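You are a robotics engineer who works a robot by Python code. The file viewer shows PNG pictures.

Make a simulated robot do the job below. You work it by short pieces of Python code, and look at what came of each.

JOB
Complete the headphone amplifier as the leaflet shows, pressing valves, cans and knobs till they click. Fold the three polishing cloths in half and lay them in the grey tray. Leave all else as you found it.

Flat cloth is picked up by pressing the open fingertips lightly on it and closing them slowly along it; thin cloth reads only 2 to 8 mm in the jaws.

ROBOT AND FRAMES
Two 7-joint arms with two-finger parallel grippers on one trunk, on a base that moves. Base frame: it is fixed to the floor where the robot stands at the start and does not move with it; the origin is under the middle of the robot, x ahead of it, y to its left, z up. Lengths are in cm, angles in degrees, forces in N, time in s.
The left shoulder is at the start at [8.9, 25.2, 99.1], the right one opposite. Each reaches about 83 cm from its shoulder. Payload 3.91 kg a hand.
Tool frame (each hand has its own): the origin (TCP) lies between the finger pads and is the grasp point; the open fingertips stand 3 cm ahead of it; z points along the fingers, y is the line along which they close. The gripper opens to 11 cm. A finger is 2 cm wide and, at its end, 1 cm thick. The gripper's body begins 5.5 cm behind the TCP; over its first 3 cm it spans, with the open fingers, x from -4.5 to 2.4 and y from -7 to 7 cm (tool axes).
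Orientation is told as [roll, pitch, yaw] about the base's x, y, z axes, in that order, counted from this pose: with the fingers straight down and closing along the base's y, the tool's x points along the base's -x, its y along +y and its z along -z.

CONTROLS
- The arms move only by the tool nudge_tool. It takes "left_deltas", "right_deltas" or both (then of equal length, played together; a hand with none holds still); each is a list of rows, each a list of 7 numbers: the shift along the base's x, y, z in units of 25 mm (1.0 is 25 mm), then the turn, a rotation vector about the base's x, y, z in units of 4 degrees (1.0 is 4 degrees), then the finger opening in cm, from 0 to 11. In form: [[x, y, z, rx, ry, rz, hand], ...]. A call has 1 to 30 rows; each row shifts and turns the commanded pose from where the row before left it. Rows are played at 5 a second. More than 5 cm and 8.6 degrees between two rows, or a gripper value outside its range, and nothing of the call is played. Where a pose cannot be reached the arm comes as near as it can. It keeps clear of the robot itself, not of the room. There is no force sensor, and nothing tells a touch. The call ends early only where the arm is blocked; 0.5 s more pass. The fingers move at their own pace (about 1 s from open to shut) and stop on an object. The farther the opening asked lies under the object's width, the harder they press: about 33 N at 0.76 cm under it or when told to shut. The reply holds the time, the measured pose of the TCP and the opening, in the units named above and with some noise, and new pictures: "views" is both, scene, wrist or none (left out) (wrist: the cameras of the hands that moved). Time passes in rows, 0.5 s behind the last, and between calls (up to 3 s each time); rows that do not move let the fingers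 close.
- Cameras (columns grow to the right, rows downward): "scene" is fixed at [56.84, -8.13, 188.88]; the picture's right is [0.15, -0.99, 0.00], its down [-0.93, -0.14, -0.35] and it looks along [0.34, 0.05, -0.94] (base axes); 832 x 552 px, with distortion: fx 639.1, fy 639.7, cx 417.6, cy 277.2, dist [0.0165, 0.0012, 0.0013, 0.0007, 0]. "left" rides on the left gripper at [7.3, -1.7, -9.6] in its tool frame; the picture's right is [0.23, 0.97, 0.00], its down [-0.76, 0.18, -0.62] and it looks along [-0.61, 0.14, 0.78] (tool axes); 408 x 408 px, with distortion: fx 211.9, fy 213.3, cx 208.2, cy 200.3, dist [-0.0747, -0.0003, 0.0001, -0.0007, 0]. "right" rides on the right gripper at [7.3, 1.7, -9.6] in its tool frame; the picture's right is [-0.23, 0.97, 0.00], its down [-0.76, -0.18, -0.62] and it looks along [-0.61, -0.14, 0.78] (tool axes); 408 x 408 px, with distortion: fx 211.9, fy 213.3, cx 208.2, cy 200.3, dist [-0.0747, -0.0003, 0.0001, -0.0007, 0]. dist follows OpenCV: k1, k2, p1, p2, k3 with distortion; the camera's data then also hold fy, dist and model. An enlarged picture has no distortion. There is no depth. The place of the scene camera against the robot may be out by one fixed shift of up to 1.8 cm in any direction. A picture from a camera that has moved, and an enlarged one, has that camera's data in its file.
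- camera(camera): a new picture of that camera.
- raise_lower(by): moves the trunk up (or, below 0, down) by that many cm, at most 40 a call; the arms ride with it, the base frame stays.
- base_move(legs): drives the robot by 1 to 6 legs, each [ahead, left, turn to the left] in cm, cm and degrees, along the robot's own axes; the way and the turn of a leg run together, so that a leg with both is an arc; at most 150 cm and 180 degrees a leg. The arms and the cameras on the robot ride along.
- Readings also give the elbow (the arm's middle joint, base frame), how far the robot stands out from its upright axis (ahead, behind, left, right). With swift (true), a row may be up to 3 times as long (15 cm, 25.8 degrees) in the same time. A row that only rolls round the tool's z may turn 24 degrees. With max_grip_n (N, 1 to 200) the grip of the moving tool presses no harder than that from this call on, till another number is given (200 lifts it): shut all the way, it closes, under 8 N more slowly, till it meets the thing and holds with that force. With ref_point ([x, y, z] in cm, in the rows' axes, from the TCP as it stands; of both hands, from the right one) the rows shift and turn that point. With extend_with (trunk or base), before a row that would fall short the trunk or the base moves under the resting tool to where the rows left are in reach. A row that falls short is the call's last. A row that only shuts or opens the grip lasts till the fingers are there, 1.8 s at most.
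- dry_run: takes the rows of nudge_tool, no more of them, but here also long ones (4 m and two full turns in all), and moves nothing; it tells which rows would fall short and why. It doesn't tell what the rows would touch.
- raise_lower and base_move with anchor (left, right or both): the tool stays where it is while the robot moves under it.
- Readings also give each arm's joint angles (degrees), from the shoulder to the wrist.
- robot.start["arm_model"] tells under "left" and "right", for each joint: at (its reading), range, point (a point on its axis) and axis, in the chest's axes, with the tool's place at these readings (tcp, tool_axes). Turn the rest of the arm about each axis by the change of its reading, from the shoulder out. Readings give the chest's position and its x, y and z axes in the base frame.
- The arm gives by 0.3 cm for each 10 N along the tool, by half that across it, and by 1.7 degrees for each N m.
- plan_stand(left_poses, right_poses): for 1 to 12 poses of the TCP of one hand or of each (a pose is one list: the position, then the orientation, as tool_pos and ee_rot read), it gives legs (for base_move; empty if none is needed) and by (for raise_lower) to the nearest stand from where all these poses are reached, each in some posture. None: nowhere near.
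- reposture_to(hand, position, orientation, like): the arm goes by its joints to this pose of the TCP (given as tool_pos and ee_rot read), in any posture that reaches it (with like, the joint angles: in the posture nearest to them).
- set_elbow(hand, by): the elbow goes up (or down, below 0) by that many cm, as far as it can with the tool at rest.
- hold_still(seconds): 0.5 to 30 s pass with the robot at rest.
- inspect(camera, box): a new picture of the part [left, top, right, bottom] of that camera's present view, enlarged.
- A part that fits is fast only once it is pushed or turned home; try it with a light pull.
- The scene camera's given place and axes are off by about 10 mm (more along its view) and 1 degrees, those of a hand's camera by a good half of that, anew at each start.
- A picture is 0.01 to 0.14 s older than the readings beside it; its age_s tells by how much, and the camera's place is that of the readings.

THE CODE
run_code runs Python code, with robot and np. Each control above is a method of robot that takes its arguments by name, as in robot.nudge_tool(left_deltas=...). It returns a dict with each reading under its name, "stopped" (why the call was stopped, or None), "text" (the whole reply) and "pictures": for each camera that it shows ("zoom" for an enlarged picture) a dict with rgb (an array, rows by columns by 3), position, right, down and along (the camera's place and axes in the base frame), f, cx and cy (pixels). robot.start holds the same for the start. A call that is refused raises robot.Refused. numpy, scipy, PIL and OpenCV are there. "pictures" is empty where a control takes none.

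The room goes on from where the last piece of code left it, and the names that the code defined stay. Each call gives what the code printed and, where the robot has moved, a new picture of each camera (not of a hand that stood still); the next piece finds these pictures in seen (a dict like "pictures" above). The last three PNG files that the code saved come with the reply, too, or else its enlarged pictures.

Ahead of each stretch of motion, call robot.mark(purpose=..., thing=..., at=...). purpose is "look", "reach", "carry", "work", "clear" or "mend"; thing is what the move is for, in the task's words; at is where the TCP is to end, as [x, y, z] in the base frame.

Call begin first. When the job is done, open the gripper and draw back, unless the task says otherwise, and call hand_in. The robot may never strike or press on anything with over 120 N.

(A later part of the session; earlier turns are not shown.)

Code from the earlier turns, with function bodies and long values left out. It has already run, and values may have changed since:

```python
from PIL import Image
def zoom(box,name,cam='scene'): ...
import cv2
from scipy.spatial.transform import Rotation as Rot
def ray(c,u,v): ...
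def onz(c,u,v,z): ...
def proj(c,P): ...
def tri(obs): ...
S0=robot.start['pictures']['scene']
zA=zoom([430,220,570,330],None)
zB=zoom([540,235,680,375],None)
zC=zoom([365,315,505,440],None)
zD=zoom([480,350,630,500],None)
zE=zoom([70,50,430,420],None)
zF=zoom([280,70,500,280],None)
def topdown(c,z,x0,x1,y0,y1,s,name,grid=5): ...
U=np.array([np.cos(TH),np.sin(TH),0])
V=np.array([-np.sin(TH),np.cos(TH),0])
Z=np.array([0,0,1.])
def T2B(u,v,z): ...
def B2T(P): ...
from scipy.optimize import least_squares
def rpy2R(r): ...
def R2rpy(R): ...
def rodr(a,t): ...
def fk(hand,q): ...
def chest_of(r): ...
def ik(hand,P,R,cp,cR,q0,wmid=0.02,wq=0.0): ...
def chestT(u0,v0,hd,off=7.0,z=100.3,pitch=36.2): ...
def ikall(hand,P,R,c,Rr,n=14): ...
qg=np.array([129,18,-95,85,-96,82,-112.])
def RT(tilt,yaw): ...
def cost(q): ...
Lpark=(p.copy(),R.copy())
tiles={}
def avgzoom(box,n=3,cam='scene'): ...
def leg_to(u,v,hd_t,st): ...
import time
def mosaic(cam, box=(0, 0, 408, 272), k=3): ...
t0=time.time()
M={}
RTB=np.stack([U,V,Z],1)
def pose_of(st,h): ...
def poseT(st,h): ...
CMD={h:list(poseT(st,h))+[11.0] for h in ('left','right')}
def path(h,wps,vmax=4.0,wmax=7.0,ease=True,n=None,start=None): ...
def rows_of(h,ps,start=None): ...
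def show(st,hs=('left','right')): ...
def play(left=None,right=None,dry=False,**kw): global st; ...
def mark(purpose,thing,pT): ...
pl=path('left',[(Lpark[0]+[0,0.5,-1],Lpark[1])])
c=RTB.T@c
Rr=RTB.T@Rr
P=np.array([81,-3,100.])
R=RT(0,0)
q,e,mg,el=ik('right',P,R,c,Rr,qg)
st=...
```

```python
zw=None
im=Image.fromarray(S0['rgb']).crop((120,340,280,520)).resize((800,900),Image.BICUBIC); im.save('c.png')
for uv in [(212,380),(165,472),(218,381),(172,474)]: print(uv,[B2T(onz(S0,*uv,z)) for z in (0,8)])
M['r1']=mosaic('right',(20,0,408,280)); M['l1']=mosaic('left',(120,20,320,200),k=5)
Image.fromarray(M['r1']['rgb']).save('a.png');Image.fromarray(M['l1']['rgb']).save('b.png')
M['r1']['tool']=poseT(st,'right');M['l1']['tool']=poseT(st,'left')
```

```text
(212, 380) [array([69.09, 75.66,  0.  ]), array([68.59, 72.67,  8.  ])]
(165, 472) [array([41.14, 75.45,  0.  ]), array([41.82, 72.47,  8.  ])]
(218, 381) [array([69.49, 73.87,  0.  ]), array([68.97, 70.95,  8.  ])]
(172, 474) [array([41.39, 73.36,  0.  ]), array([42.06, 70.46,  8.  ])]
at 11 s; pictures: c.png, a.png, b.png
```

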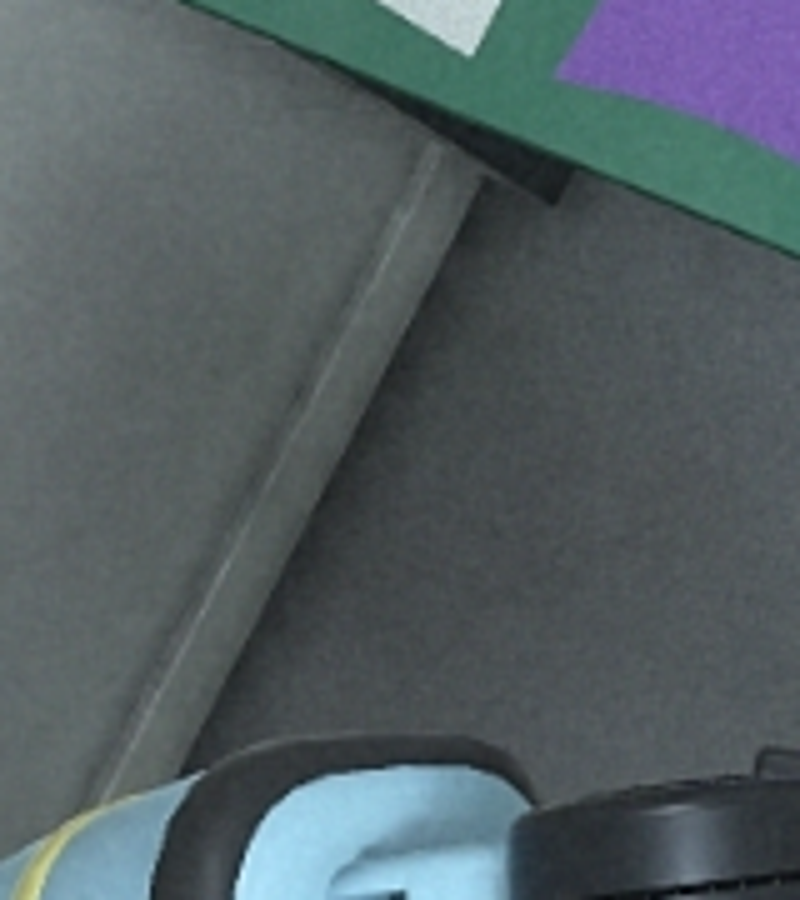

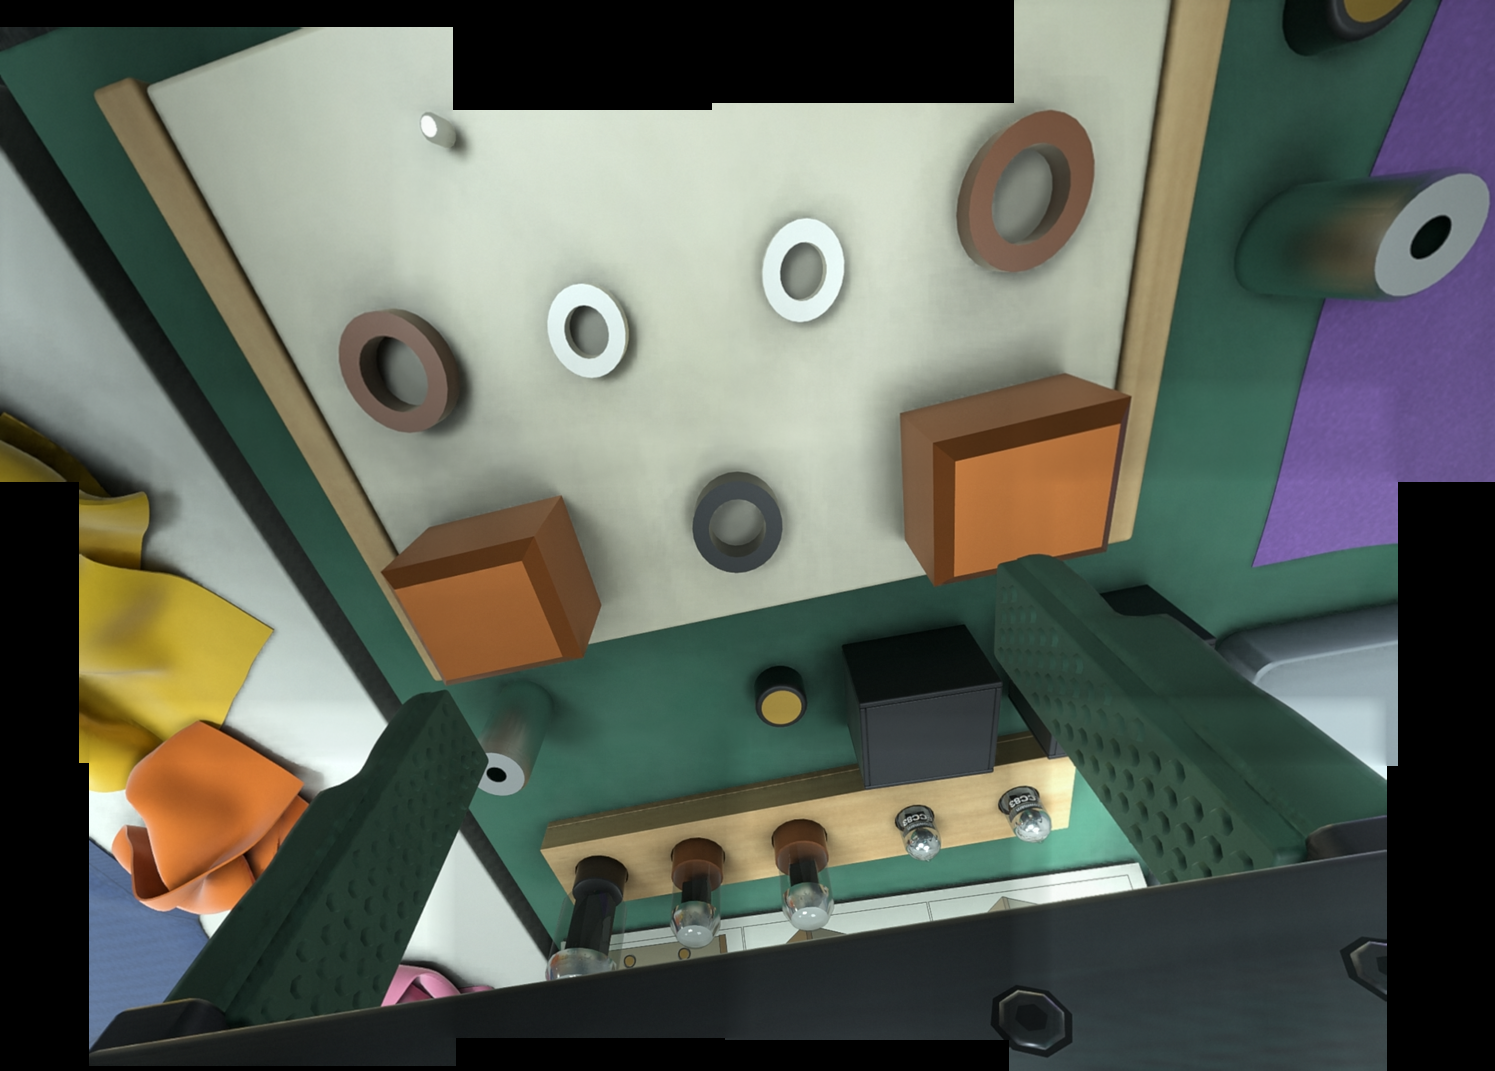

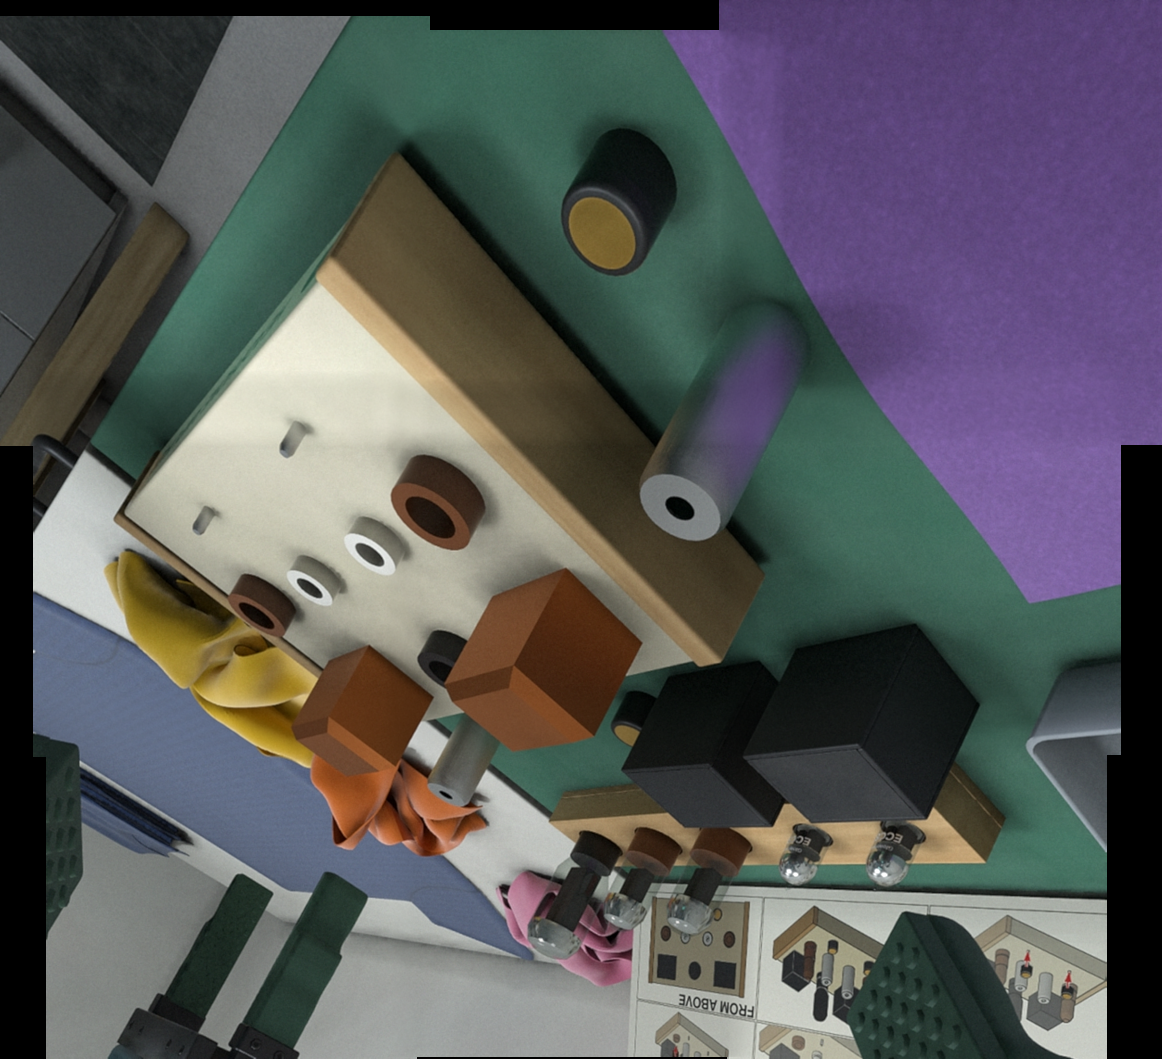

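```python
def toT(c,cam,tool=None):
    o=dict(c); 
    Rc=RTB.T@np.stack([c['right'],c['down'],c['along']],1); u_,_,vt=np.linalg.svd(Rc)
    o['Rt']=u_@vt; o['pt']=RTB.T@np.array(c['position']); o['cam']=cam
    if tool is not None: o['tool']=tool
    return o
VW={k:toT(z,'scene') for k,z in dict(zA=zA,zB=zB,zC=zC,zD=zD,zE=zE,zF=zF).items()}
for k,z in tiles.items(): VW['t'+k]=toT(z,'scene')
for k in M: VW[k]=toT(M[k],M[k]['cam'])
obs=dict(
zC=dict(can1=(264,132),knob1=(214,304),sB1=(505,328),sW1=(671,386),p1=(558,494),t1tFL=(560,67),t1tFR=(677,111),t1tNR=(645,199),t1tNL=(526,155),t1sFL=(551,55),t1sFR=(692,108),t1sNR=(651,221),t1sNL=(508,167),t1bNL=(503,192),t1bNR=(640,245),puNR=(76,420)),
zD=dict(sBig=(314,78),sW1=(188,194),sW2=(337,254),sB2=(477,315),p2=(354,390),p1=(94,285),t2tFL=(491,81),t2tFR=(595,120),t2tNR=(571,197),t2tNL=(467,157),t2sFL=(481,69),t2sNR=(574,215),t2sNL=(450,168),t2bNL=(430,182),t2bNR=(549,229)),
zB=dict(can2=(471,461),knob2=(152,326),rktNR=(553,317),rkbNR=(538,330)),
zA=dict(c1tFL=(172,188),c1tNL=(119,315),c1bNL=(115,369),c1bNR=(277,430),c2tFL=(413,271),c2tFR=(582,339),c2tNR=(530,466),c2tNL=(359,398),c2bNL=(344,448),c2bNR=(506,516),rktFL=(332,48)),
zE=dict(puFR=(624,348),puFL=(445,277),whFR=(422,270),reNR=(429,249)),
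r1=dict(can1=(1430,237),p2=(428,126),sB2=(393,370),sW2=(586,331),sW1=(803,270),sB1=(1030,190),sBig=(737,527),knob2=(781,706),can2=(496,774),t1tNR=(955,461),t1tNL=(1120,423),t1sNR=(933,443),t1sNL=(1131,396),t1sFR=(938,585),t1bNR=(900,413),t1bNL=(1065,374),t2tNR=(397,588),t2tNL=(523,559),t2tFL=(563,657),t2tFR=(446,680),t2sNR=(383,572),t2sNL=(534,537),t2sFL=(583,658),t2bNL=(561,496),t2bNR=(431,527),c2tNR=(860,706),c2tNL=(1002,683),c2tFL=(993,771),c2tFR=(866,788),c2bNR=(842,646),c2bNL=(964,625),puFR=(1253,567),rktNR=(541,851),rkbNR=(549,826),rktFL=(1068,827)),
r0=dict(p1=(650,264),p2=(380,331),sB2=(314,450),sW2=(438,425),sW1=(579,393),sB1=(721,355),sBig=(504,530),knob2=(488,632),can2=(297,688),knob1=(926,222),can1=(954,377),puFR=(832,531),t2tNR=(309,582),t2tNL=(397,565),t2tFL=(402,620),t2tFR=(317,635),t2bNR=(294,530),t2bNL=(387,511),rktNR=(287,738),rkbNR=(286,720)),
l0=dict(can1=(716,288),knob2=(204,568),puFR=(751,628),puFL=(1194,730),whFR=(1247,736),reNR=(1228,775),t1tNR=(69,222),t1tNL=(286,279),t1tFL=(324,442),t1tFR=(138,400),t1sNR=(59,190),t1sNL=(320,261),t1sFL=(360,460),t1bNL=(412,264),c2tNR=(223,579),c2tNL=(400,620),c2bNR=(317,533),c2bNL=(463,569),c1tNL=(624,660),c1tFL=(622,759),c1bNL=(655,604),c1bNR=(519,576),rktFL=(575,835)),
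l1=dict(knob1=(602,233),can1=(679,508),sB1=(430,513),sW1=(369,555),sW2=(310,588),sB2=(254,613),puFR=(1030,603),t1bNL=(566,569),t1sNL=(513,666),t1sFL=(591,735),c1bNL=(915,624),c1tNL=(858,745),c1tFL=(928,819),rktFL=(985,862)))
def rv(a): 
    n=np.linalg.norm(a); return np.eye(3) if n<1e-12 else rodr(np.array(a)/n,np.radians(n))
def campose(v,X,A=None):
    R=v['Rt']@rv(X[3:]); p=v['pt']+v['Rt']@X[:3]
    if A is not None:
        c0=v['pt']+v['Rt']@[0,0,12.18]; Ra=rv(A[3:]); p=c0+Ra@(p-c0)+A[:3]; R=Ra@R
    return p,R
def pj(v,p,R,P):
    q=(np.atleast_2d(P)-p)@R; return v['f']*q[:,:2]/q[:,2:]+[v['cx'],v['cy']]
names=sorted({n for o in obs.values() for n in o if sum(n in o2 for o2 in obs.values())>1})
P0=np.array([B2T(tri([(VW[k],*o[n]) for k,o in obs.items() if n in o])[0]) for n in names])
hv=['r0','r1','l0','l1']
levels=[['puFR','puFL','whFR','reNR','c1bNL','c1bNR','c2bNL','c2bNR','rkbNR'],['t1bNL','t1bNR','t2bNL','t2bNR'],['sB1','sB2','sBig'],['sW1','sW2'],['can1','can2'],['knob1','knob2'],['p1','p2'],[n for n in names if n[2:3]=='t' and n[0]=='t'],['rktNR','rktFL']]
def unpack(x): return dict(scene=x[:6],right=x[6:12],left=x[12:18]),{k:x[18+6*i:24+6*i] for i,k in enumerate(hv)},dict(zip(names,x[42:].reshape(-1,3)))
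def res(x):
    X,A,P=unpack(x); r=[]
    for k,o in obs.items():
        v=VW[k];p,R=campose(v,X[v['cam']],A.get(k)); ns=[n for n in o if n in P]
        r.append((pj(v,p,R,np.array([P[n] for n in ns]))-np.array([o[n] for n in ns])).ravel()/1.2)
    r+=[X['scene']/[1.2,1.2,1.5,1,1,1],X['right']/.5,X['left']/.5]+[A[k]/[.25,.25,.25,.3,.3,.3] for k in hv]
    for l in levels:
        z=np.array([P[n][2] for n in l]); r.append((z-z.mean())/.04)
    return np.concatenate(r)
s=least_squares(res,np.r_[np.zeros(42),P0.ravel()],loss='soft_l1',f_scale=2)
X,A,PT=unpack(s.x); print(X,A,np.sqrt(np.mean(res(s.x)**2)))
for n in names: print(n,PT[n],end='; ')
def hit(v,uv,z,Aa=None):
    p,R=campose(v,X[v['cam']],Aa); d=R@[(uv[0]-v['cx'])/v['f'],(uv[1]-v['cy'])/v['f'],1]; return p+d*(z-p[2])/d[2]
VW['S0']=toT(S0,'scene'); print()
for uv,z in [((217,375.6),0),((157,494),0),((83,307),PT['puFR'][2]),((254,24),PT['puFR'][2]),((613,527),PT['puFR'][2])]: print(hit(VW['S0'],uv,z))
```

```text
{'scene': array([-0.43,  0.07, -0.86, -0.93, -0.65,  0.68]), 'right': array([-0.08, -0.12,  0.76, -0.19, -0.01,  0.08]), 'left': array([ 0.27,  0.18, -0.14, -0.04, -0.11,  0.31])} {'r0': array([ 0.04, -0.07, -0.11,  0.19,  0.01, -0.36]), 'r1': array([ 0.02,  0.04, -0.03, -0.18, -0.09,  0.33]), 'l0': array([-0.11,  0.06,  0.04, -0.13,  0.03, -0.09]), 'l1': array([ 0.06, -0.04,  0.08,  0.06, -0.11,  0.09])} 0.5218830288212534
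c1bNL [90.95 16.21 78.5 ]; c1bNR [90.92  9.93 78.5 ]; c1tFL [96.26 16.17 84.08]; c1tNL [91.08 16.17 84.15]; c2bNL [91.15  7.43 78.5 ]; c2bNR [90.88  1.2  78.5 ]; c2tFL [96.33  7.23 84.16]; c2tFR [96.1   0.98 84.09]; c2tNL [91.23  7.43 84.18]; c2tNR [90.99  1.17 84.2 ]; can1 [78.2  18.51 84.86]; can2 [ 90.5  -16.48  84.85]; knob1 [72.05 18.3  80.52]; knob2 [92.62 -2.52 80.52]; p1 [69.64  3.5  84.62]; p2 [69.54 -8.43 84.63]; puFL [91.8  45.72 78.51]; puFR [91.15 20.98 78.51]; reNR [94.22 49.43 78.51]; rkbNR [ 99.59 -18.98  78.52]; rktFL [104.73  12.92  80.92]; rktNR [ 99.45 -18.92  80.93]; sB1 [74.57  7.43 84.49]; sB2 [ 74.37 -12.42  84.54]; sBig [81.78 -2.62 84.49]; sW1 [74.88  0.96 84.24]; sW2 [74.81 -5.99 84.23]; t1bNL [79.67  9.32 83.31]; t1bNR [79.61  3.77 83.31]; t1sFL [84.19  9.3  87.82]; t1sFR [84.08  3.77 88.07]; t1sNL [79.69  9.33 87.82]; t1sNR [79.64  3.77 87.84]; t1tFL [83.73  8.81 88.41]; t1tFR [83.73  4.25 88.41]; t1tNL [80.16  8.82 88.42]; t1tNR [80.14  4.24 88.43]; t2bNL [79.5  -8.96 83.32]; t2bNR [ 79.43 -14.43  83.31]; t2sFL [83.95 -8.91 88.07]; t2sNL [79.49 -8.96 87.84]; t2sNR [ 79.47 -14.48  87.72]; t2tFL [83.56 -9.44 88.43]; t2tFR [ 83.51 -14.08  88.4 ]; t2tNL [79.97 -9.39 88.41]; t2tNR [ 79.94 -13.97  88.39]; whFR [91.53 48.84 78.5 ]; 
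[66.85 76.96  0.  ]
[30.61 77.22  0.  ]
[64.94 76.09 78.51]
[133.45  75.15  78.51]
[ 64.09 -23.92  78.51]
at 11 s; pictures: none, as the robot has not moved
```

```python
def camtool(v):
    p,R=v['tool']; return R.T@(v['pt']-p),R.T@v['Rt']
print(camtool(VW['r1']),camtool(VW['l1']))
def fingerlines(w):
    L=[]
    for s_ in (1,-1):
        y=s_*w/2
        L+=[[(1,y,-3),(1,y,3)],[(1,y,3),(-1,y,3)],[(-1,y,3),(-1,y,-3)],[(1,y,3),(1,y+s_,3)],[(1,y+s_,3),(1,y+s_,1)]]
    return np.array(L,float)
zf=[toT(zoom(b,None,'right'),'right',poseT(st,'right')) for b in ([285,115,365,195],[70,160,150,240])]
ims=[]
for v in zf:
    im=cv2.resize(np.clip(v['rgb']*1.8,0,255).astype(np.uint8),None,fx=2,fy=2,interpolation=cv2.INTER_CUBIC)
    for XX,col in ((np.zeros(6),(255,0,0)),(X['right'],(255,255,0))):
        p,R=campose(v,XX)
        for l in fingerlines(10.99):
            uv=pj(v,p,R,v['tool'][0]+l@v['tool'][1].T)*2+.5; cv2.line(im,tuple(uv[0].round().astype(int)),tuple(uv[1].round().astype(int)),col,1)
    ims.append(im)
Image.fromarray(ims[0]).save('a.png');Image.fromarray(ims[1]).save('b.png')
```

```text
(array([ 7.32,  1.72, -9.54]), array([[-0.23, -0.76, -0.6 ],
       [ 0.97, -0.18, -0.14],
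       [ 0.  , -0.62,  0.78]])) (array([ 7.25, -1.7 , -9.49]), array([[ 0.23, -0.76, -0.61],
       [ 0.97,  0.18,  0.14],
       [ 0.  , -0.62,  0.78]]))
at 11 s; pictures: a.png, b.png
```

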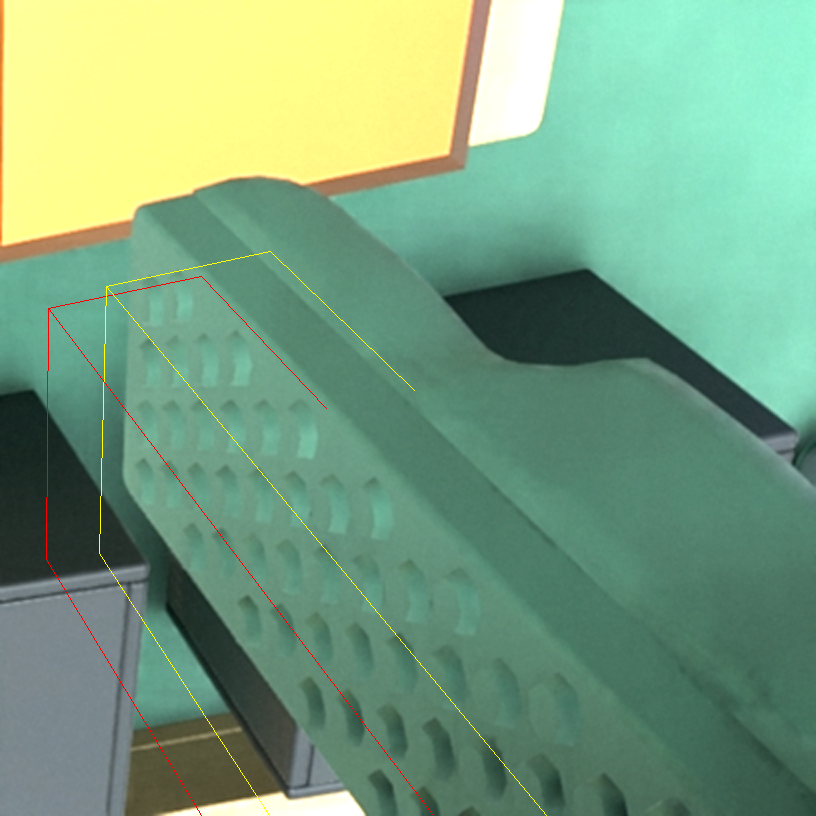

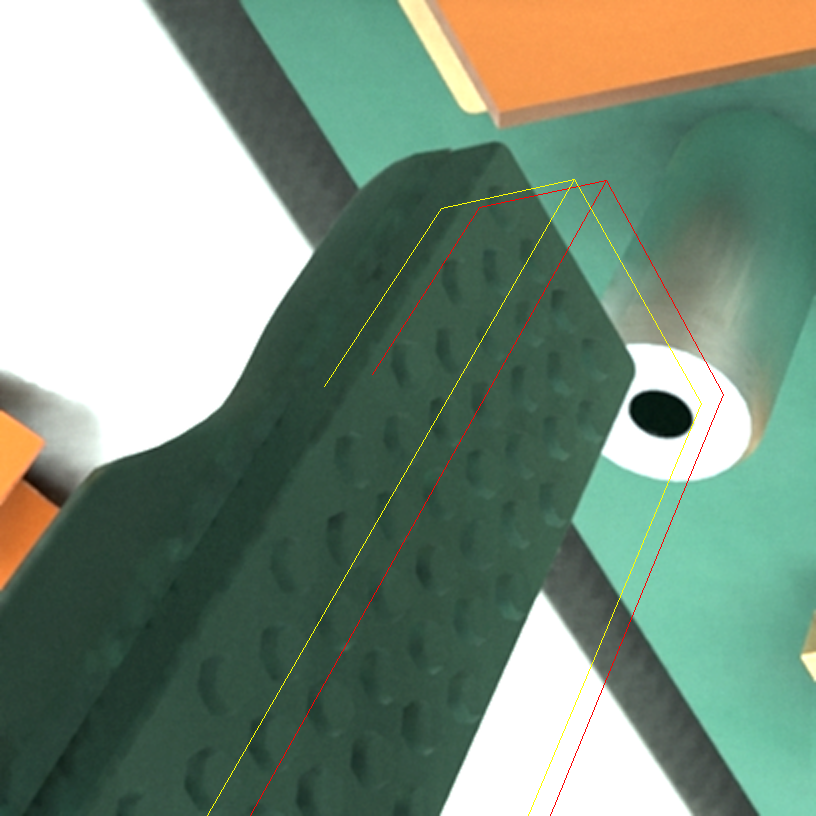

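```python
fo=[(zf[0],(1,5.495,3),(134,204)),(zf[0],(-1,5.495,3),(123,480)),(zf[1],(1,-5.495,3),(500,140)),(zf[1],(-1,-5.495,3),(637,368))]
def fres(Xr,hw=1.0):
    r=[]
    for v,P,uv in fo:
        p,R=campose(v,Xr); P=np.array(P,float)*[hw,1,1]; r.append((pj(v,p,R,v['tool'][0]+v['tool'][1]@P)[0]-(np.array(uv)-.5)/2))
    return np.concatenate(r)
s2=least_squares(lambda x:np.r_[fres(x[:6],x[6]),(x[3:6]-X['right'][3:])/.3,(x[6]-1)/.1],np.r_[X['right'],1]); print(s2.x,s2.fun)
p,R=campose(zf[0],s2.x[:6]); tp,tR=zf[0]['tool']; print('cam in tool',tR.T@(p-tp))
def intool(v,uv,Xr,ax,val):
    p,R=campose(v,Xr); tp,tR=v['tool']; o=tR.T@(p-tp); d=tR.T@R@[(uv[0]-v['cx'])/v['f'],(uv[1]-v['cy'])/v['f'],1]; return o+d*(val-o[ax])/d[ax]
for uv in [(400,492),(800,810)]: print('pad edge',intool(zf[0],np.array(uv)/2,s2.x[:6],1,5.495))
for uv in [(260,177),(330,197),(505,358),(645,358),(815,487)]: print('outer',intool(zf[0],np.array(uv)/2,s2.x[:6],0,1.0))
for uv in [(1300,860),(1310,830),(1387,782),(1387,817)]: print('root',intool(VW['r1'],uv,s2.x[:6],0,1.2))
```

```text
[ 0.07  0.13  1.58 -0.23  0.01  0.6   0.95] [-0.71 -0.07  0.87  0.51  0.35 -0.19 -0.47 -0.26 -0.13  0.06  1.75 -0.5 ]
cam in tool [ 6.25  1.54 -8.38]
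pad edge [ 0.92  5.49 -0.53]
pad edge [ 1.27  5.5  -3.35]
outer [1.   6.17 2.85]
outer [1.   6.37 2.4 ]
outer [1.   6.32 0.29]
outer [1.   6.81 0.03]
outer [ 1.    6.82 -1.23]
root [ 1.2   5.45 -4.61]
root [ 1.2   5.72 -4.31]
root [ 1.2   6.63 -3.91]
root [ 1.2   6.34 -4.31]
at 11 s; pictures: none, as the robot has not moved
```

```python
zfl=[toT(zoom(b,None,'left'),'left',poseT(st,'left')) for b in ([70,125,150,205],[255,155,335,235])]
for v,n in zip(zfl,'ab'):
    Image.fromarray(cv2.resize(np.clip(v['rgb']*1.5,0,255).astype(np.uint8),None,fx=2,fy=2,interpolation=cv2.INTER_CUBIC)).save(n+'.png')
zg=toT(zoom([95,160,195,260],None,'left'),'left',poseT(st,'left'))
Image.fromarray(cv2.resize(np.clip(zg['rgb']*1.5,0,255).astype(np.uint8),None,fx=2,fy=2,interpolation=cv2.INTER_CUBIC)).save('c.png')
```

```text
at 11 s; pictures: a.png, b.png, c.png
```

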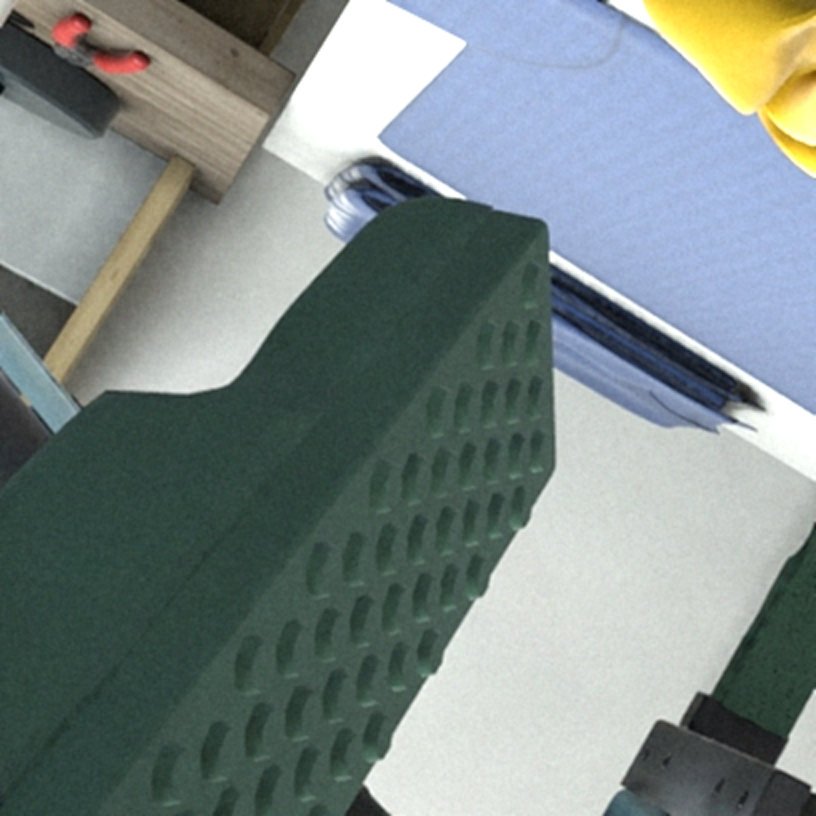

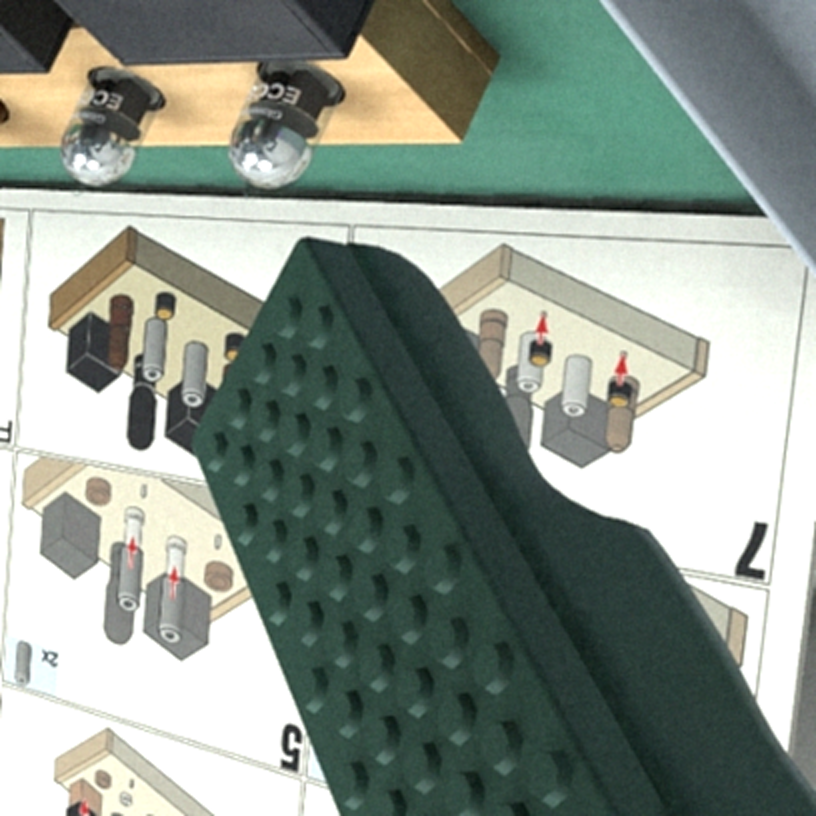

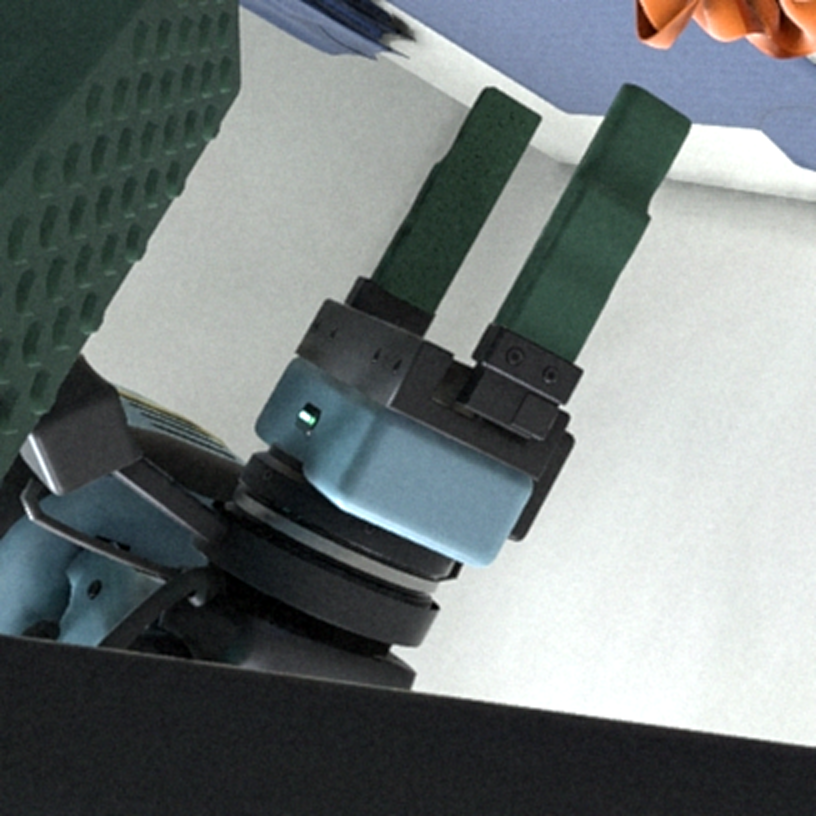

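```python
fol=[(zfl[0],(1,-5.495,3),(548,221)),(zfl[0],(-1,-5.495,3),(555,466)),(zfl[1],(1,5.495,3),(303,237)),(zfl[1],(-1,5.495,3),(193,440))]
def fres2(Xr,fo_,hw=0.97):
    r=[]
    for v,P,uv in fo_:
        p,R=campose(v,Xr); P=np.array(P,float)*[hw,1,1]; r.append((pj(v,p,R,v['tool'][0]+v['tool'][1]@P)[0]-(np.array(uv)-.5)/2))
    return np.concatenate(r)
s3=least_squares(lambda x:np.r_[fres2(x[:6],fol,x[6]),(x[3:6]-X['left'][3:])/.3,(x[6]-1)/.1],np.r_[X['left'],1]); print(s3.x,s3.fun)
def res2(x):
    X,A,P=unpack(x); r=[]
    for k,o in obs.items():
        v=VW[k];p,R=campose(v,X[v['cam']],A.get(k)); ns=[n for n in o if n in P]
        r.append((pj(v,p,R,np.array([P[n] for n in ns]))-np.array([o[n] for n in ns])).ravel()/1.0)
    r+=[X['scene']/[1.2,1.2,2,1,1,1],X['right']/[.5,.5,1.2,.6,.6,.6],X['left']/[.5,.5,1.2,.6,.6,.6]]+[A[k]/[.25,.25,.25,.3,.3,.3] for k in hv]
    r+=[fres2(X['right'],fo)/1.5,fres2(X['left'],fol)/1.5]
    # right fingertip seen by left camera
    tp,tR=VW['r1']['tool']; Ra=rv(A['r1'][3:]); W=tp+A['r1'][:3]+np.array([[-.97,-5.495,3],[.97,-5.495,3]])@(Ra@tR).T
    p,R=campose(zg,X['left'],A['l1']); r.append((pj(zg,p,R,W)-np.array([[542,117],[495,86]])/2).ravel()/1.5)
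    for l in levels:
        z=np.array([P[n][2] for n in l]); r.append((z-z.mean())/.04)
    return np.concatenate(r)
s=least_squares(res2,s.x,loss='soft_l1',f_scale=2)
X,A,PT=unpack(s.x); print(X,A,np.sqrt(np.mean(res2(s.x)**2)))
print(fres2(X['right'],fo),fres2(X['left'],fol))
for n in names: print(n,PT[n],end='; ')
```

```text
[ 0.22 -0.14  0.04 -0.08 -0.12  0.46  0.94] [-0.06 -0.24  0.11  0.09 -0.26  0.1   0.24  0.07 -0.14 -0.04  0.49 -0.64]
{'scene': array([-0.16,  0.21, -0.03, -0.81, -0.7 ,  0.69]), 'right': array([ 0.07,  0.11,  1.56, -0.31,  0.01,  0.54]), 'left': array([ 0.23, -0.16,  0.03, -0.16, -0.14,  0.44])} {'r0': array([-0.32, -0.02, -0.1 ,  0.01,  0.1 ,  0.01]), 'r1': array([-0.4 ,  0.05,  0.07, -0.39, -0.  ,  0.69]), 'l0': array([ 0.29,  0.03,  0.02, -0.15,  0.02,  0.02]), 'l1': array([ 0.46, -0.06,  0.01,  0.12, -0.09,  0.09])} 0.6523372834432676
[-0.8  -0.56  0.53  2.73  0.04 -1.65  0.51  0.55] [ 0.01 -2.37  0.35  2.18  0.46 -1.58 -1.    1.85]
c1bNL [91.19 16.15 78.33]; c1bNR [91.16  9.9  78.33]; c1tFL [96.46 16.11 83.9 ]; c1tNL [91.31 16.11 83.95]; c2bNL [91.39  7.42 78.33]; c2bNR [91.12  1.22 78.32]; c2tFL [96.53  7.21 83.95]; c2tFR [96.3   0.99 83.88]; c2tNL [91.46  7.41 83.97]; c2tNR [91.22  1.18 83.98]; can1 [78.5  18.43 84.63]; can2 [ 90.73 -16.37  84.61]; knob1 [72.39 18.23 80.3 ]; knob2 [92.84 -2.49 80.31]; p1 [69.99  3.5  84.35]; p2 [69.89 -8.37 84.36]; puFL [92.05 45.53 78.33]; puFR [91.39 20.9  78.34]; reNR [94.46 49.24 78.33]; rkbNR [ 99.76 -18.84  78.35]; rktFL [104.89  12.88  80.76]; rktNR [ 99.61 -18.78  80.76]; sB1 [74.89  7.4  84.23]; sB2 [ 74.69 -12.34  84.29]; sBig [82.06 -2.59 84.24]; sW1 [75.19  0.97 83.99]; sW2 [75.13 -5.94 83.97]; t1bNL [79.97  9.29 83.08]; t1bNR [79.91  3.77 83.08]; t1sFL [84.45  9.27 87.57]; t1sFR [84.34  3.76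 87.82]; t1sNL [79.98  9.29 87.57]; t1sNR [79.92  3.76 87.59]; t1tFL [84.    8.77 88.15]; t1tFR [83.99  4.23 88.15]; t1tNL [80.44  8.78 88.17]; t1tNR [80.42  4.23 88.18]; t2bNL [79.79 -8.89 83.09]; t2bNR [ 79.72 -14.33  83.07]; t2sFL [84.21 -8.85 87.81]; t2sNL [79.78 -8.9  87.57]; t2sNR [ 79.76 -14.39  87.45]; t2tFL [83.81 -9.38 88.17]; t2tFR [ 83.77 -13.99  88.13]; t2tNL [80.24 -9.33 88.15]; t2tNR [ 80.22 -13.88  88.12]; whFR [91.79 48.64 78.33];
at 11 s; pictures: none, as the robot has not moved
```

```python
src = r'''
import numpy as np, cv2
from scipy import ndimage as ndi
from scipy.optimize import least_squares
def circ(u,v,z,r,n):
    a=np.linspace(0,2*np.pi,n,endpoint=False)+.07
    return np.stack([u+r*np.cos(a),v+r*np.sin(a),np.full(n,z)],1),np.stack([-np.sin(a),np.cos(a),0*a],1)
def seg(a,b,n,m=.12):
    t=np.linspace(m,1-m,n)[:,None];a=np.array(a);b=np.array(b);d=(b-a)/np.linalg.norm(b-a)
    return a+t*(b-a),np.tile(d,(n,1))
def rect(u,v,z,hu,hv,yaw):
    c,s=np.cos(np.radians(yaw)),np.sin(np.radians(yaw))
    return np.array([[u+c*a*hu-s*b*hv,v+s*a*hu+c*b*hv,z] for a,b in((-1,-1),(-1,1),(1,1),(1,-1))])
def loop(C,n): return [seg(C[i],C[(i+1)%4],n) for i in range(4)]
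def sil(u,v,r,z0,z1,cam,n):
    d=np.array([cam[0]-u,cam[1]-v]);D=np.linalg.norm(d)
    a=np.arctan2(d[1],d[0]);b=np.arccos(min(r/D,1));o=[]
    for s in(1,-1):
        x,y=u+r*np.cos(a+s*b),v+r*np.sin(a+s*b);o.append(seg((x,y,z0),(x,y,z1),n))
    return o
def inside(pr,Q,sh):
    z=(Q[...,2]>pr['z0']+sh)&(Q[...,2]<pr['z1']-sh)
    du=Q[...,0]-pr['u'];dv=Q[...,1]-pr['v']
    if 'r' in pr:
        r2=du*du+dv*dv;m=r2<(pr['r']-sh)**2
        if pr.get('ri'): m&=r2>(pr['ri']+sh)**2
        return z&m
    c,s=np.cos(np.radians(pr['yaw'])),np.sin(np.radians(pr['yaw']))
    return z&(abs(c*du+s*dv)<pr['hu']-sh)&(abs(-s*du+c*dv)<pr['hv']-sh)
def visible(P,cam,prims,tools=()):
    d=cam-P;L=np.linalg.norm(d,axis=1,keepdims=True);d=d/L
    t=np.r_[np.arange(.06,2,.06),np.arange(2,24,.2)]
    Q=P[:,None]+d[:,None]*np.minimum(t[None,:,None],L[:,None]-.5);ok=np.ones(len(P),bool)
    for pr in prims: ok&=~inside(pr,Q,pr.get('sh',.012)).any(1)
    for tp,tR,w in tools:
        t=np.arange(.5,60,.25);Q=P[:,None]+d[:,None]*np.minimum(t[None,:,None],L[:,None]-.5)
        q=(Q-tp)@tR;x,y,z=q[...,0],abs(q[...,1]),q[...,2]
        ok&=~((abs(x)<1.4)&(y>w/2-.15)&(y<w/2+1.6)&(z<3.2)&(z>-5)).any(1)
        ok&=~((x>-4.6)&(x<2.3)&(y<7.2)&(z<-4.3)&(z>-14)).any(1)
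    return ok
def find_edges(v,uv,tn,w,thr=4.):
    if 'g' not in v: v['g']=cv2.GaussianBlur(np.sqrt(v['rgb'].astype(np.float32)+4)*16,(0,0),.9)
    g=v['g'];H,W=g.shape[:2];nr=np.stack([-tn[:,1],tn[:,0]],1)
    s=np.arange(-w-2,w+2.01,.5);k=np.array([-2,-1,0,1,2.])
    Q=uv[:,None,None]+nr[:,None,None]*s[None,:,None,None]+tn[:,None,None]*k[None,None,:,None]
    ins=(Q[...,0].min((1,2))>2)&(Q[...,0].max((1,2))<W-3)&(Q[...,1].min((1,2))>2)&(Q[...,1].max((1,2))<H-3)
    I=np.stack([ndi.map_coordinates(g[...,c],[Q[...,1],Q[...,0]],order=1,mode='nearest') for c in range(3)],-1).mean(2)
    if 'valid' in v: ins&=ndi.map_coordinates(v['valid'].astype(np.float32),[Q[...,1],Q[...,0]],order=0).min((1,2))>.5
    G=np.linalg.norm(I[:,2:]-I[:,:-2],axis=-1);ss=s[1:-1]
    pk=np.zeros_like(G,bool);pk[:,1:-1]=(G[:,1:-1]>=G[:,2:])&(G[:,1:-1]>G[:,:-2])
    sc=np.sqrt(G)*pk*np.exp(-.5*(ss/(w*.8))**2);i=sc.argmax(1).clip(1,G.shape[1]-2);j=np.arange(len(uv))
    a,b,c=G[j,i-1],G[j,i],G[j,i+1];off=ss[i]+.5*np.clip(.5*(a-c)/np.minimum(a-2*b+c,-1e-6),-1,1)
    return uv+nr*off[:,None],nr,ins&(b>thr)&(sc.max(1)>0),b
'''
open('em.py','w').write(src); exec(src)
G=dict(z0=78.33,zc=83.08,yaw=-.4,hB=1.17,hW=.9,roB=1.72,riB=1.0,roW=1.22,riW=.66,hp=1.28,rp=.2,rp2=.3,
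 thu=2.24,thv=2.76,tz1=4.5,tz2=5.07,tch=.48,chu=2.6,chv=3.15,ch=5.62,c1y=0.,c2y=-2.3,canh=6.3,canr=1.3,canri=.45,canR=1.48,kh=1.98,kr=1.02,kR=1.4,
 rku=102.2,rkv=-2.95,rkhu=2.6,rkhv=15.85,rkh=2.43,rky=0.)
for n in ['sB1','sB2','sBig','sW1','sW2','p1','p2','can1','can2','knob1','knob2']: G[n+'u'],G[n+'v']=PT[n][:2]
G.update(t1u=82.2,t1v=6.51,t2u=82.0,t2v=-11.64,c1u=93.87,c1v=13.02,c2u=93.87,c2v=4.2)
VAL={}
def model(g,cam,objs):
    C=[];Pr=[]
    def add(n,l): C.extend([(n,)+c for c in (l if isinstance(l,list) else [l])])
    zc,z0=g['zc'],g['z0']
    for n in objs:
        if n in('sB1','sB2','sBig','sW1','sW2'):
            k=n[1];u,v=g[n+'u'],g[n+'v'];h,ro,ri=g['h'+k],g['ro'+k],g['ri'+k]
            add(n,[circ(u,v,zc+h,ro,36),circ(u,v,zc+h,ri,24)]); add(n+'b',circ(u,v,zc,ro,16)); Pr.append(dict(u=u,v=v,r=ro,ri=ri,z0=zc-1,z1=zc+h))
        elif n in('p1','p2'):
            u,v=g[n+'u'],g[n+'v'];add(n,circ(u,v,zc+g['hp'],g['rp'],14));Pr.append(dict(u=u,v=v,r=g['rp2'],z0=zc-1,z1=zc+g['hp']-.2))
        elif n in('t1','t2'):
            u,v=g[n+'u'],g[n+'v'];B=rect(u,v,zc,g['thu'],g['thv'],g['yaw']);S=B+[0,0,g['tz1']];T=rect(u,v,zc+g['tz2'],g['thu']-g['tch'],g['thv']-g['tch'],g['yaw'])
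            add(n,loop(B,8)+loop(S,8)+loop(T,8)+[seg(B[i],S[i],8) for i in range(4)])
            Pr+=[dict(u=u,v=v,hu=g['thu'],hv=g['thv'],yaw=g['yaw'],z0=zc-1,z1=zc+g['tz1']),dict(u=u,v=v,hu=g['thu']-g['tch'],hv=g['thv']-g['tch'],yaw=g['yaw'],z0=zc,z1=zc+g['tz2']),dict(u=u,v=v,hu=g['thu']-g['tch']/2,hv=g['thv']-g['tch']/2,yaw=g['yaw'],z0=zc,z1=zc+(g['tz1']+g['tz2'])/2)]
        elif n in('c1','c2'):
            u,v=g[n+'u'],g[n+'v'];zb=g.get(n+'z',z0);B=rect(u,v,zb,g['chu'],g['chv'],g[n+'y']);T=B+[0,0,g['ch']]
            add(n,loop(B,8)+loop(T,8)+[seg(B[i],T[i],8) for i in range(4)]);Pr.append(dict(u=u,v=v,hu=g['chu'],hv=g['chv'],yaw=g[n+'y'],z0=zb-.05,z1=zb+g['ch']))
        elif n in('can1','can2'):
            u,v=g[n+'u'],g[n+'v'];zb=g.get(n+'z',z0);add(n,[circ(u,v,zb+g['canh'],g['canr'],28),circ(u,v,zb+g['canh'],g['canri'],16)]);Pr.append(dict(u=u,v=v,r=g['canR'],z0=zb-.05,z1=zb+g['canh']-.2))
        elif n in('knob1','knob2'):
            u,v=g[n+'u'],g[n+'v'];zb=g.get(n+'z',z0);add(n,circ(u,v,zb+g['kh'],g['kr'],24));add(n+'s',sil(u,v,g['kR'],zb+.2,zb+g['kh']-.4,cam,4));Pr.append(dict(u=u,v=v,r=g['kR'],z0=zb-.05,z1=zb+g['kh']-.1))
        elif n=='rk':
            T=rect(g['rku'],g['rkv'],z0+g['rkh'],g['rkhu'],g['rkhv'],g['rky']);add(n,[seg(T[0],T[1],30,.02),seg(T[2],T[3],30,.02),seg(T[1],T[2],8),seg(T[3],T[0],8)]);Pr.append(dict(u=g['rku'],v=g['rkv'],hu=g['rkhu'],hv=g['rkhv'],yaw=g['rky'],z0=z0-1,z1=z0+g['rkh']))
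        elif n in VAL:
            c_,p_=VAL[n](g,n,cam); add(n,c_); Pr+=p_
    Pr.append(dict(u=76.5,v=-2.5,hu=9.5,hv=14.5,yaw=g['yaw'],z0=z0-1,z1=zc,sh=.02))
    return np.array([c[0] for c in C for _ in c[1]]),np.concatenate([c[1] for c in C]),np.concatenate([c[2] for c in C]),Pr
def truetool(v,Aa):
    tp,tR=v['tool']; return tp+Aa[:3],rv(Aa[3:])@tR
def tools_of(v,p,R):
    if v['cam']=='scene': return ()
    ct,cR=HE[v['cam']]; tR=R@cR.T; return [(p-tR@ct,tR,v.get('w',11.))]
def handeye():
    o={}
    for h,k in (('right','r1'),('left','l1')):
        s_=1 if h=='right' else -1
        ct=np.array([7.3,1.7*s_,-9.6]); al=-ct/np.linalg.norm(ct); rt=np.cross(al,[0,0,1.]); rt/=np.linalg.norm(rt); rt*=np.sign(rt[1]); cR=np.stack([rt,np.cross(al,rt),al],1)
        o[h]=(ct+cR@X[h][:3],cR@rv(X[h][3:])); o[h+'0']=(ct,cR)
    return o
HE=handeye(); print(HE['right0'],HE['right'])
def measure(v,p,R,g,objs,wcm,extra=(),wmin=2.5):
    lab,P,Tn,Pr=model(g,p,objs); q=(P-p)@R; uv=pj(v,p,R,P); H,W=v['rgb'].shape[:2]
    ok=(q[:,2]>3)&(uv[:,0]>3)&(uv[:,0]<W-3)&(uv[:,1]>3)&(uv[:,1]<H-3); idx=np.where(ok)[0]
    if len(idx): idx=idx[visible(P[idx],p,Pr+list(extra),tools_of(v,p,R))]
    if not len(idx): return idx,np.zeros((0,2)),np.zeros((0,2))
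    t=pj(v,p,R,P[idx]+.01*Tn[idx])-uv[idx]; t/=np.linalg.norm(t,axis=1,keepdims=True)+1e-12
    w=max(wmin,wcm*v['f']/np.median(q[idx,2])); e,nr,good,b=find_edges(v,uv[idx],t,w)
    return idx[good],e[good],nr[good]
def overlay(v,p,R,g,objs,m=None,name=None,sc=1,gain=1.2,box=None):
    im=np.clip(v['rgb']*gain,0,255).astype(np.uint8)
    if sc!=1: im=cv2.resize(im,None,fx=sc,fy=sc,interpolation=cv2.INTER_CUBIC)
    lab,P,Tn,Pr=model(g,p,objs); ok=((P-p)@R)[:,2]>3; P=P[ok]; P=P[visible(P,p,Pr,tools_of(v,p,R))]
    for a in (pj(v,p,R,P)+.5)*sc-.5:
        if abs(a).max()<5000: cv2.circle(im,tuple((a*16).round().astype(int)),16,(255,0,255),-1,cv2.LINE_AA,4)
    if box: im=im[box[1]:box[3],box[0]:box[2]]
    if name: Image.fromarray(im).save(name)
    return im
OBJ=['sB1','sB2','sBig','sW1','sW2','p1','p2','t1','t2','c1','c2','can1','can2','knob1','knob2','rk']
def bundle(views,free,objs_of,wcms,fixX=False):
    global X
    hvs=[k for k in views if VW[k]['cam']!='scene']; nf=len(free)
    def un(x):
        g=dict(G); g.update(zip(free,x[:nf])); y=x[nf:]
        return g,dict(scene=y[:6],right=y[6:12],left=y[12:18]),{k:y[18+6*i:24+6*i] for i,k in enumerate(hvs)}
    x=np.r_[[G[k] for k in free],X['scene'],X['right'],X['left'],np.ravel([A.get(k,np.zeros(6)) for k in hvs])]; x00=x.copy()
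    for wcm in wcms:
        g,Xx,Aa=un(x); ms={}
        for k in views:
            p,R=campose(VW[k],Xx[VW[k]['cam']],Aa.get(k)); ms[k]=measure(VW[k],p,R,g,objs_of(k),wcm)
        def f(x,split=False):
            g,Xx,Aa=un(x); r={}; cache={}
            for k in views:
                idx,e,nr=ms[k]; v=VW[k]; p,R=campose(v,Xx[v['cam']],Aa.get(k))
                key=(tuple(p.round(4)),tuple(objs_of(k)))
                if key not in cache: cache[key]=model(g,p,objs_of(k))[1]
                r[k]=((pj(v,p,R,cache[key][idx])-e)*nr).sum(1)/.8 if len(idx) else np.zeros(0)
            if split: return r
            return np.concatenate(list(r.values())+[(x[:nf]-x00[:nf])/.5,Xx['scene']/[1.2,1.2,2,1,1,1],Xx['right']/[.5,.5,1.2,.6,.6,.6],Xx['left']/[.5,.5,1.2,.6,.6,.6],fres2(Xx['right'],fo)/1.5,fres2(Xx['left'],fol)/1.5]+[Aa[k]/[.3,.3,.3,.4,.4,.4] for k in hvs])
        s=least_squares(f,x,loss='cauchy',f_scale=1.5,max_nfev=6); x=s.x
        print(wcm,{k:(len(r),round(float(np.median(abs(r))*.8),2)) for k,r in f(x,True).items() if len(r)})
    g,Xx,Aa=un(x); G.update(g); X=Xx; A.update(Aa); HE.update(handeye())
t0=time.time()
views=['tA','tB','tC','tD','tE','tF','tG','tH','r0','r1','l0','l1']
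bundle(views,[k for k in G if k not in('rp2','canR')],lambda k:OBJ,[.15,.1])
print(time.time()-t0); print({k:round(float(a),2) for k,a in G.items()}); print(X,A)
for k,n in (('r1','a.png'),('l1','b.png'),('tD','c.png')):
    p,R=campose(VW[k],X[VW[k]['cam']],A.get(k)); overlay(VW[k],p,R,G,OBJ,name=n)
```

```text
(array([ 7.3,  1.7, -9.6]), array([[-0.23, -0.77, -0.6 ],
       [ 0.97, -0.18, -0.14],
       [ 0.  , -0.62,  0.79]])) (array([ 6.26,  1.53, -8.43]), array([[-0.23, -0.76, -0.6 ],
       [ 0.97, -0.19, -0.14],
       [-0.01, -0.62,  0.78]]))
0.15 {'tA': (125, 0.91), 'tB': (31, 0.96), 'tC': (194, 0.34), 'tD': (294, 0.38), 'tE': (264, 0.27), 'tF': (195, 0.22), 'tG': (210, 0.28), 'tH': (106, 0.57), 'r0': (590, 0.27), 'r1': (711, 0.32), 'l0': (330, 0.52), 'l1': (804, 0.37)}
0.1 {'tA': (124, 0.76), 'tB': (32, 0.48), 'tC': (190, 0.12), 'tD': (292, 0.15), 'tE': (264, 0.14), 'tF': (189, 0.15), 'tG': (205, 0.13), 'tH': (107, 0.37), 'r0': (589, 0.18), 'r1': (719, 0.16), 'l0': (329, 0.27), 'l1': (811, 0.23)}
11.712815284729004
{'z0': 78.31, 'zc': 83.05, 'yaw': -0.55, 'hB': 1.29, 'hW': 0.9, 'roB': 1.67, 'riB': 1.05, 'roW': 1.22, 'riW': 0.69, 'hp': 1.3, 'rp': 0.19, 'rp2': 0.3, 'thu': 2.27, 'thv': 2.77, 'tz1': 4.55, 'tz2': 5.15, 'tch': 0.49, 'chu': 2.62, 'chv': 3.13, 'ch': 5.69, 'c1y': -0.07, 'c2y': -2.3, 'canh': 6.33, 'canr': 1.33, 'canri': 0.47, 'canR': 1.48, 'kh': 2.0, 'kr': 1.04, 'kR': 1.35, 'rku': 102.11, 'rkv': -2.99, 'rkhu': 2.65, 'rkhv': 15.77, 'rkh': 2.52, 'rky': 0.0, 'sB1u': 74.98, 'sB1v': 7.38, 'sB2u': 74.79, 'sB2v': -12.36, 'sBigu': 82.09, 'sBigv': -2.56, 'sW1u': 75.21, 'sW1v': 0.96, 'sW2u': 75.15, 'sW2v': -5.95, 'p1u': 70.01, 'p1v': 3.48, 'p2u': 69.89, 'p2v': -8.37, 'can1u': 78.49, 'can1v': 18.44, 'can2u': 90.77, 'can2v': -16.37, 'knob1u': 72.39, 'knob1v': 18.2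, 'knob2u': 92.94, 'knob2v': -2.45, 't1u': 82.18, 't1v': 6.51, 't2u': 82.0, 't2v': -11.65, 'c1u': 93.78, 'c1v': 13.0, 'c2u': 93.83, 'c2v': 4.21}
{'scene': array([-0.25,  0.24, -0.04, -0.8 , -0.65,  0.63]), 'right': array([ 0.07,  0.09,  1.56, -0.39,  0.03,  0.5 ]), 'left': array([ 0.23, -0.17,  0.02, -0.2 , -0.13,  0.48])} {'r0': array([-0.29, -0.05, -0.11,  0.08,  0.15,  0.05]), 'r1': array([-0.46,  0.11,  0.09, -0.48, -0.14,  0.69]), 'l0': array([ 0.27,  0.05,  0.03, -0.17, -0.02,  0.09]), 'l1': array([ 0.41, -0.08,  0.03,  0.17, -0.19,  0.07])}
at 11 s; pictures: a.png, b.png, c.png
```

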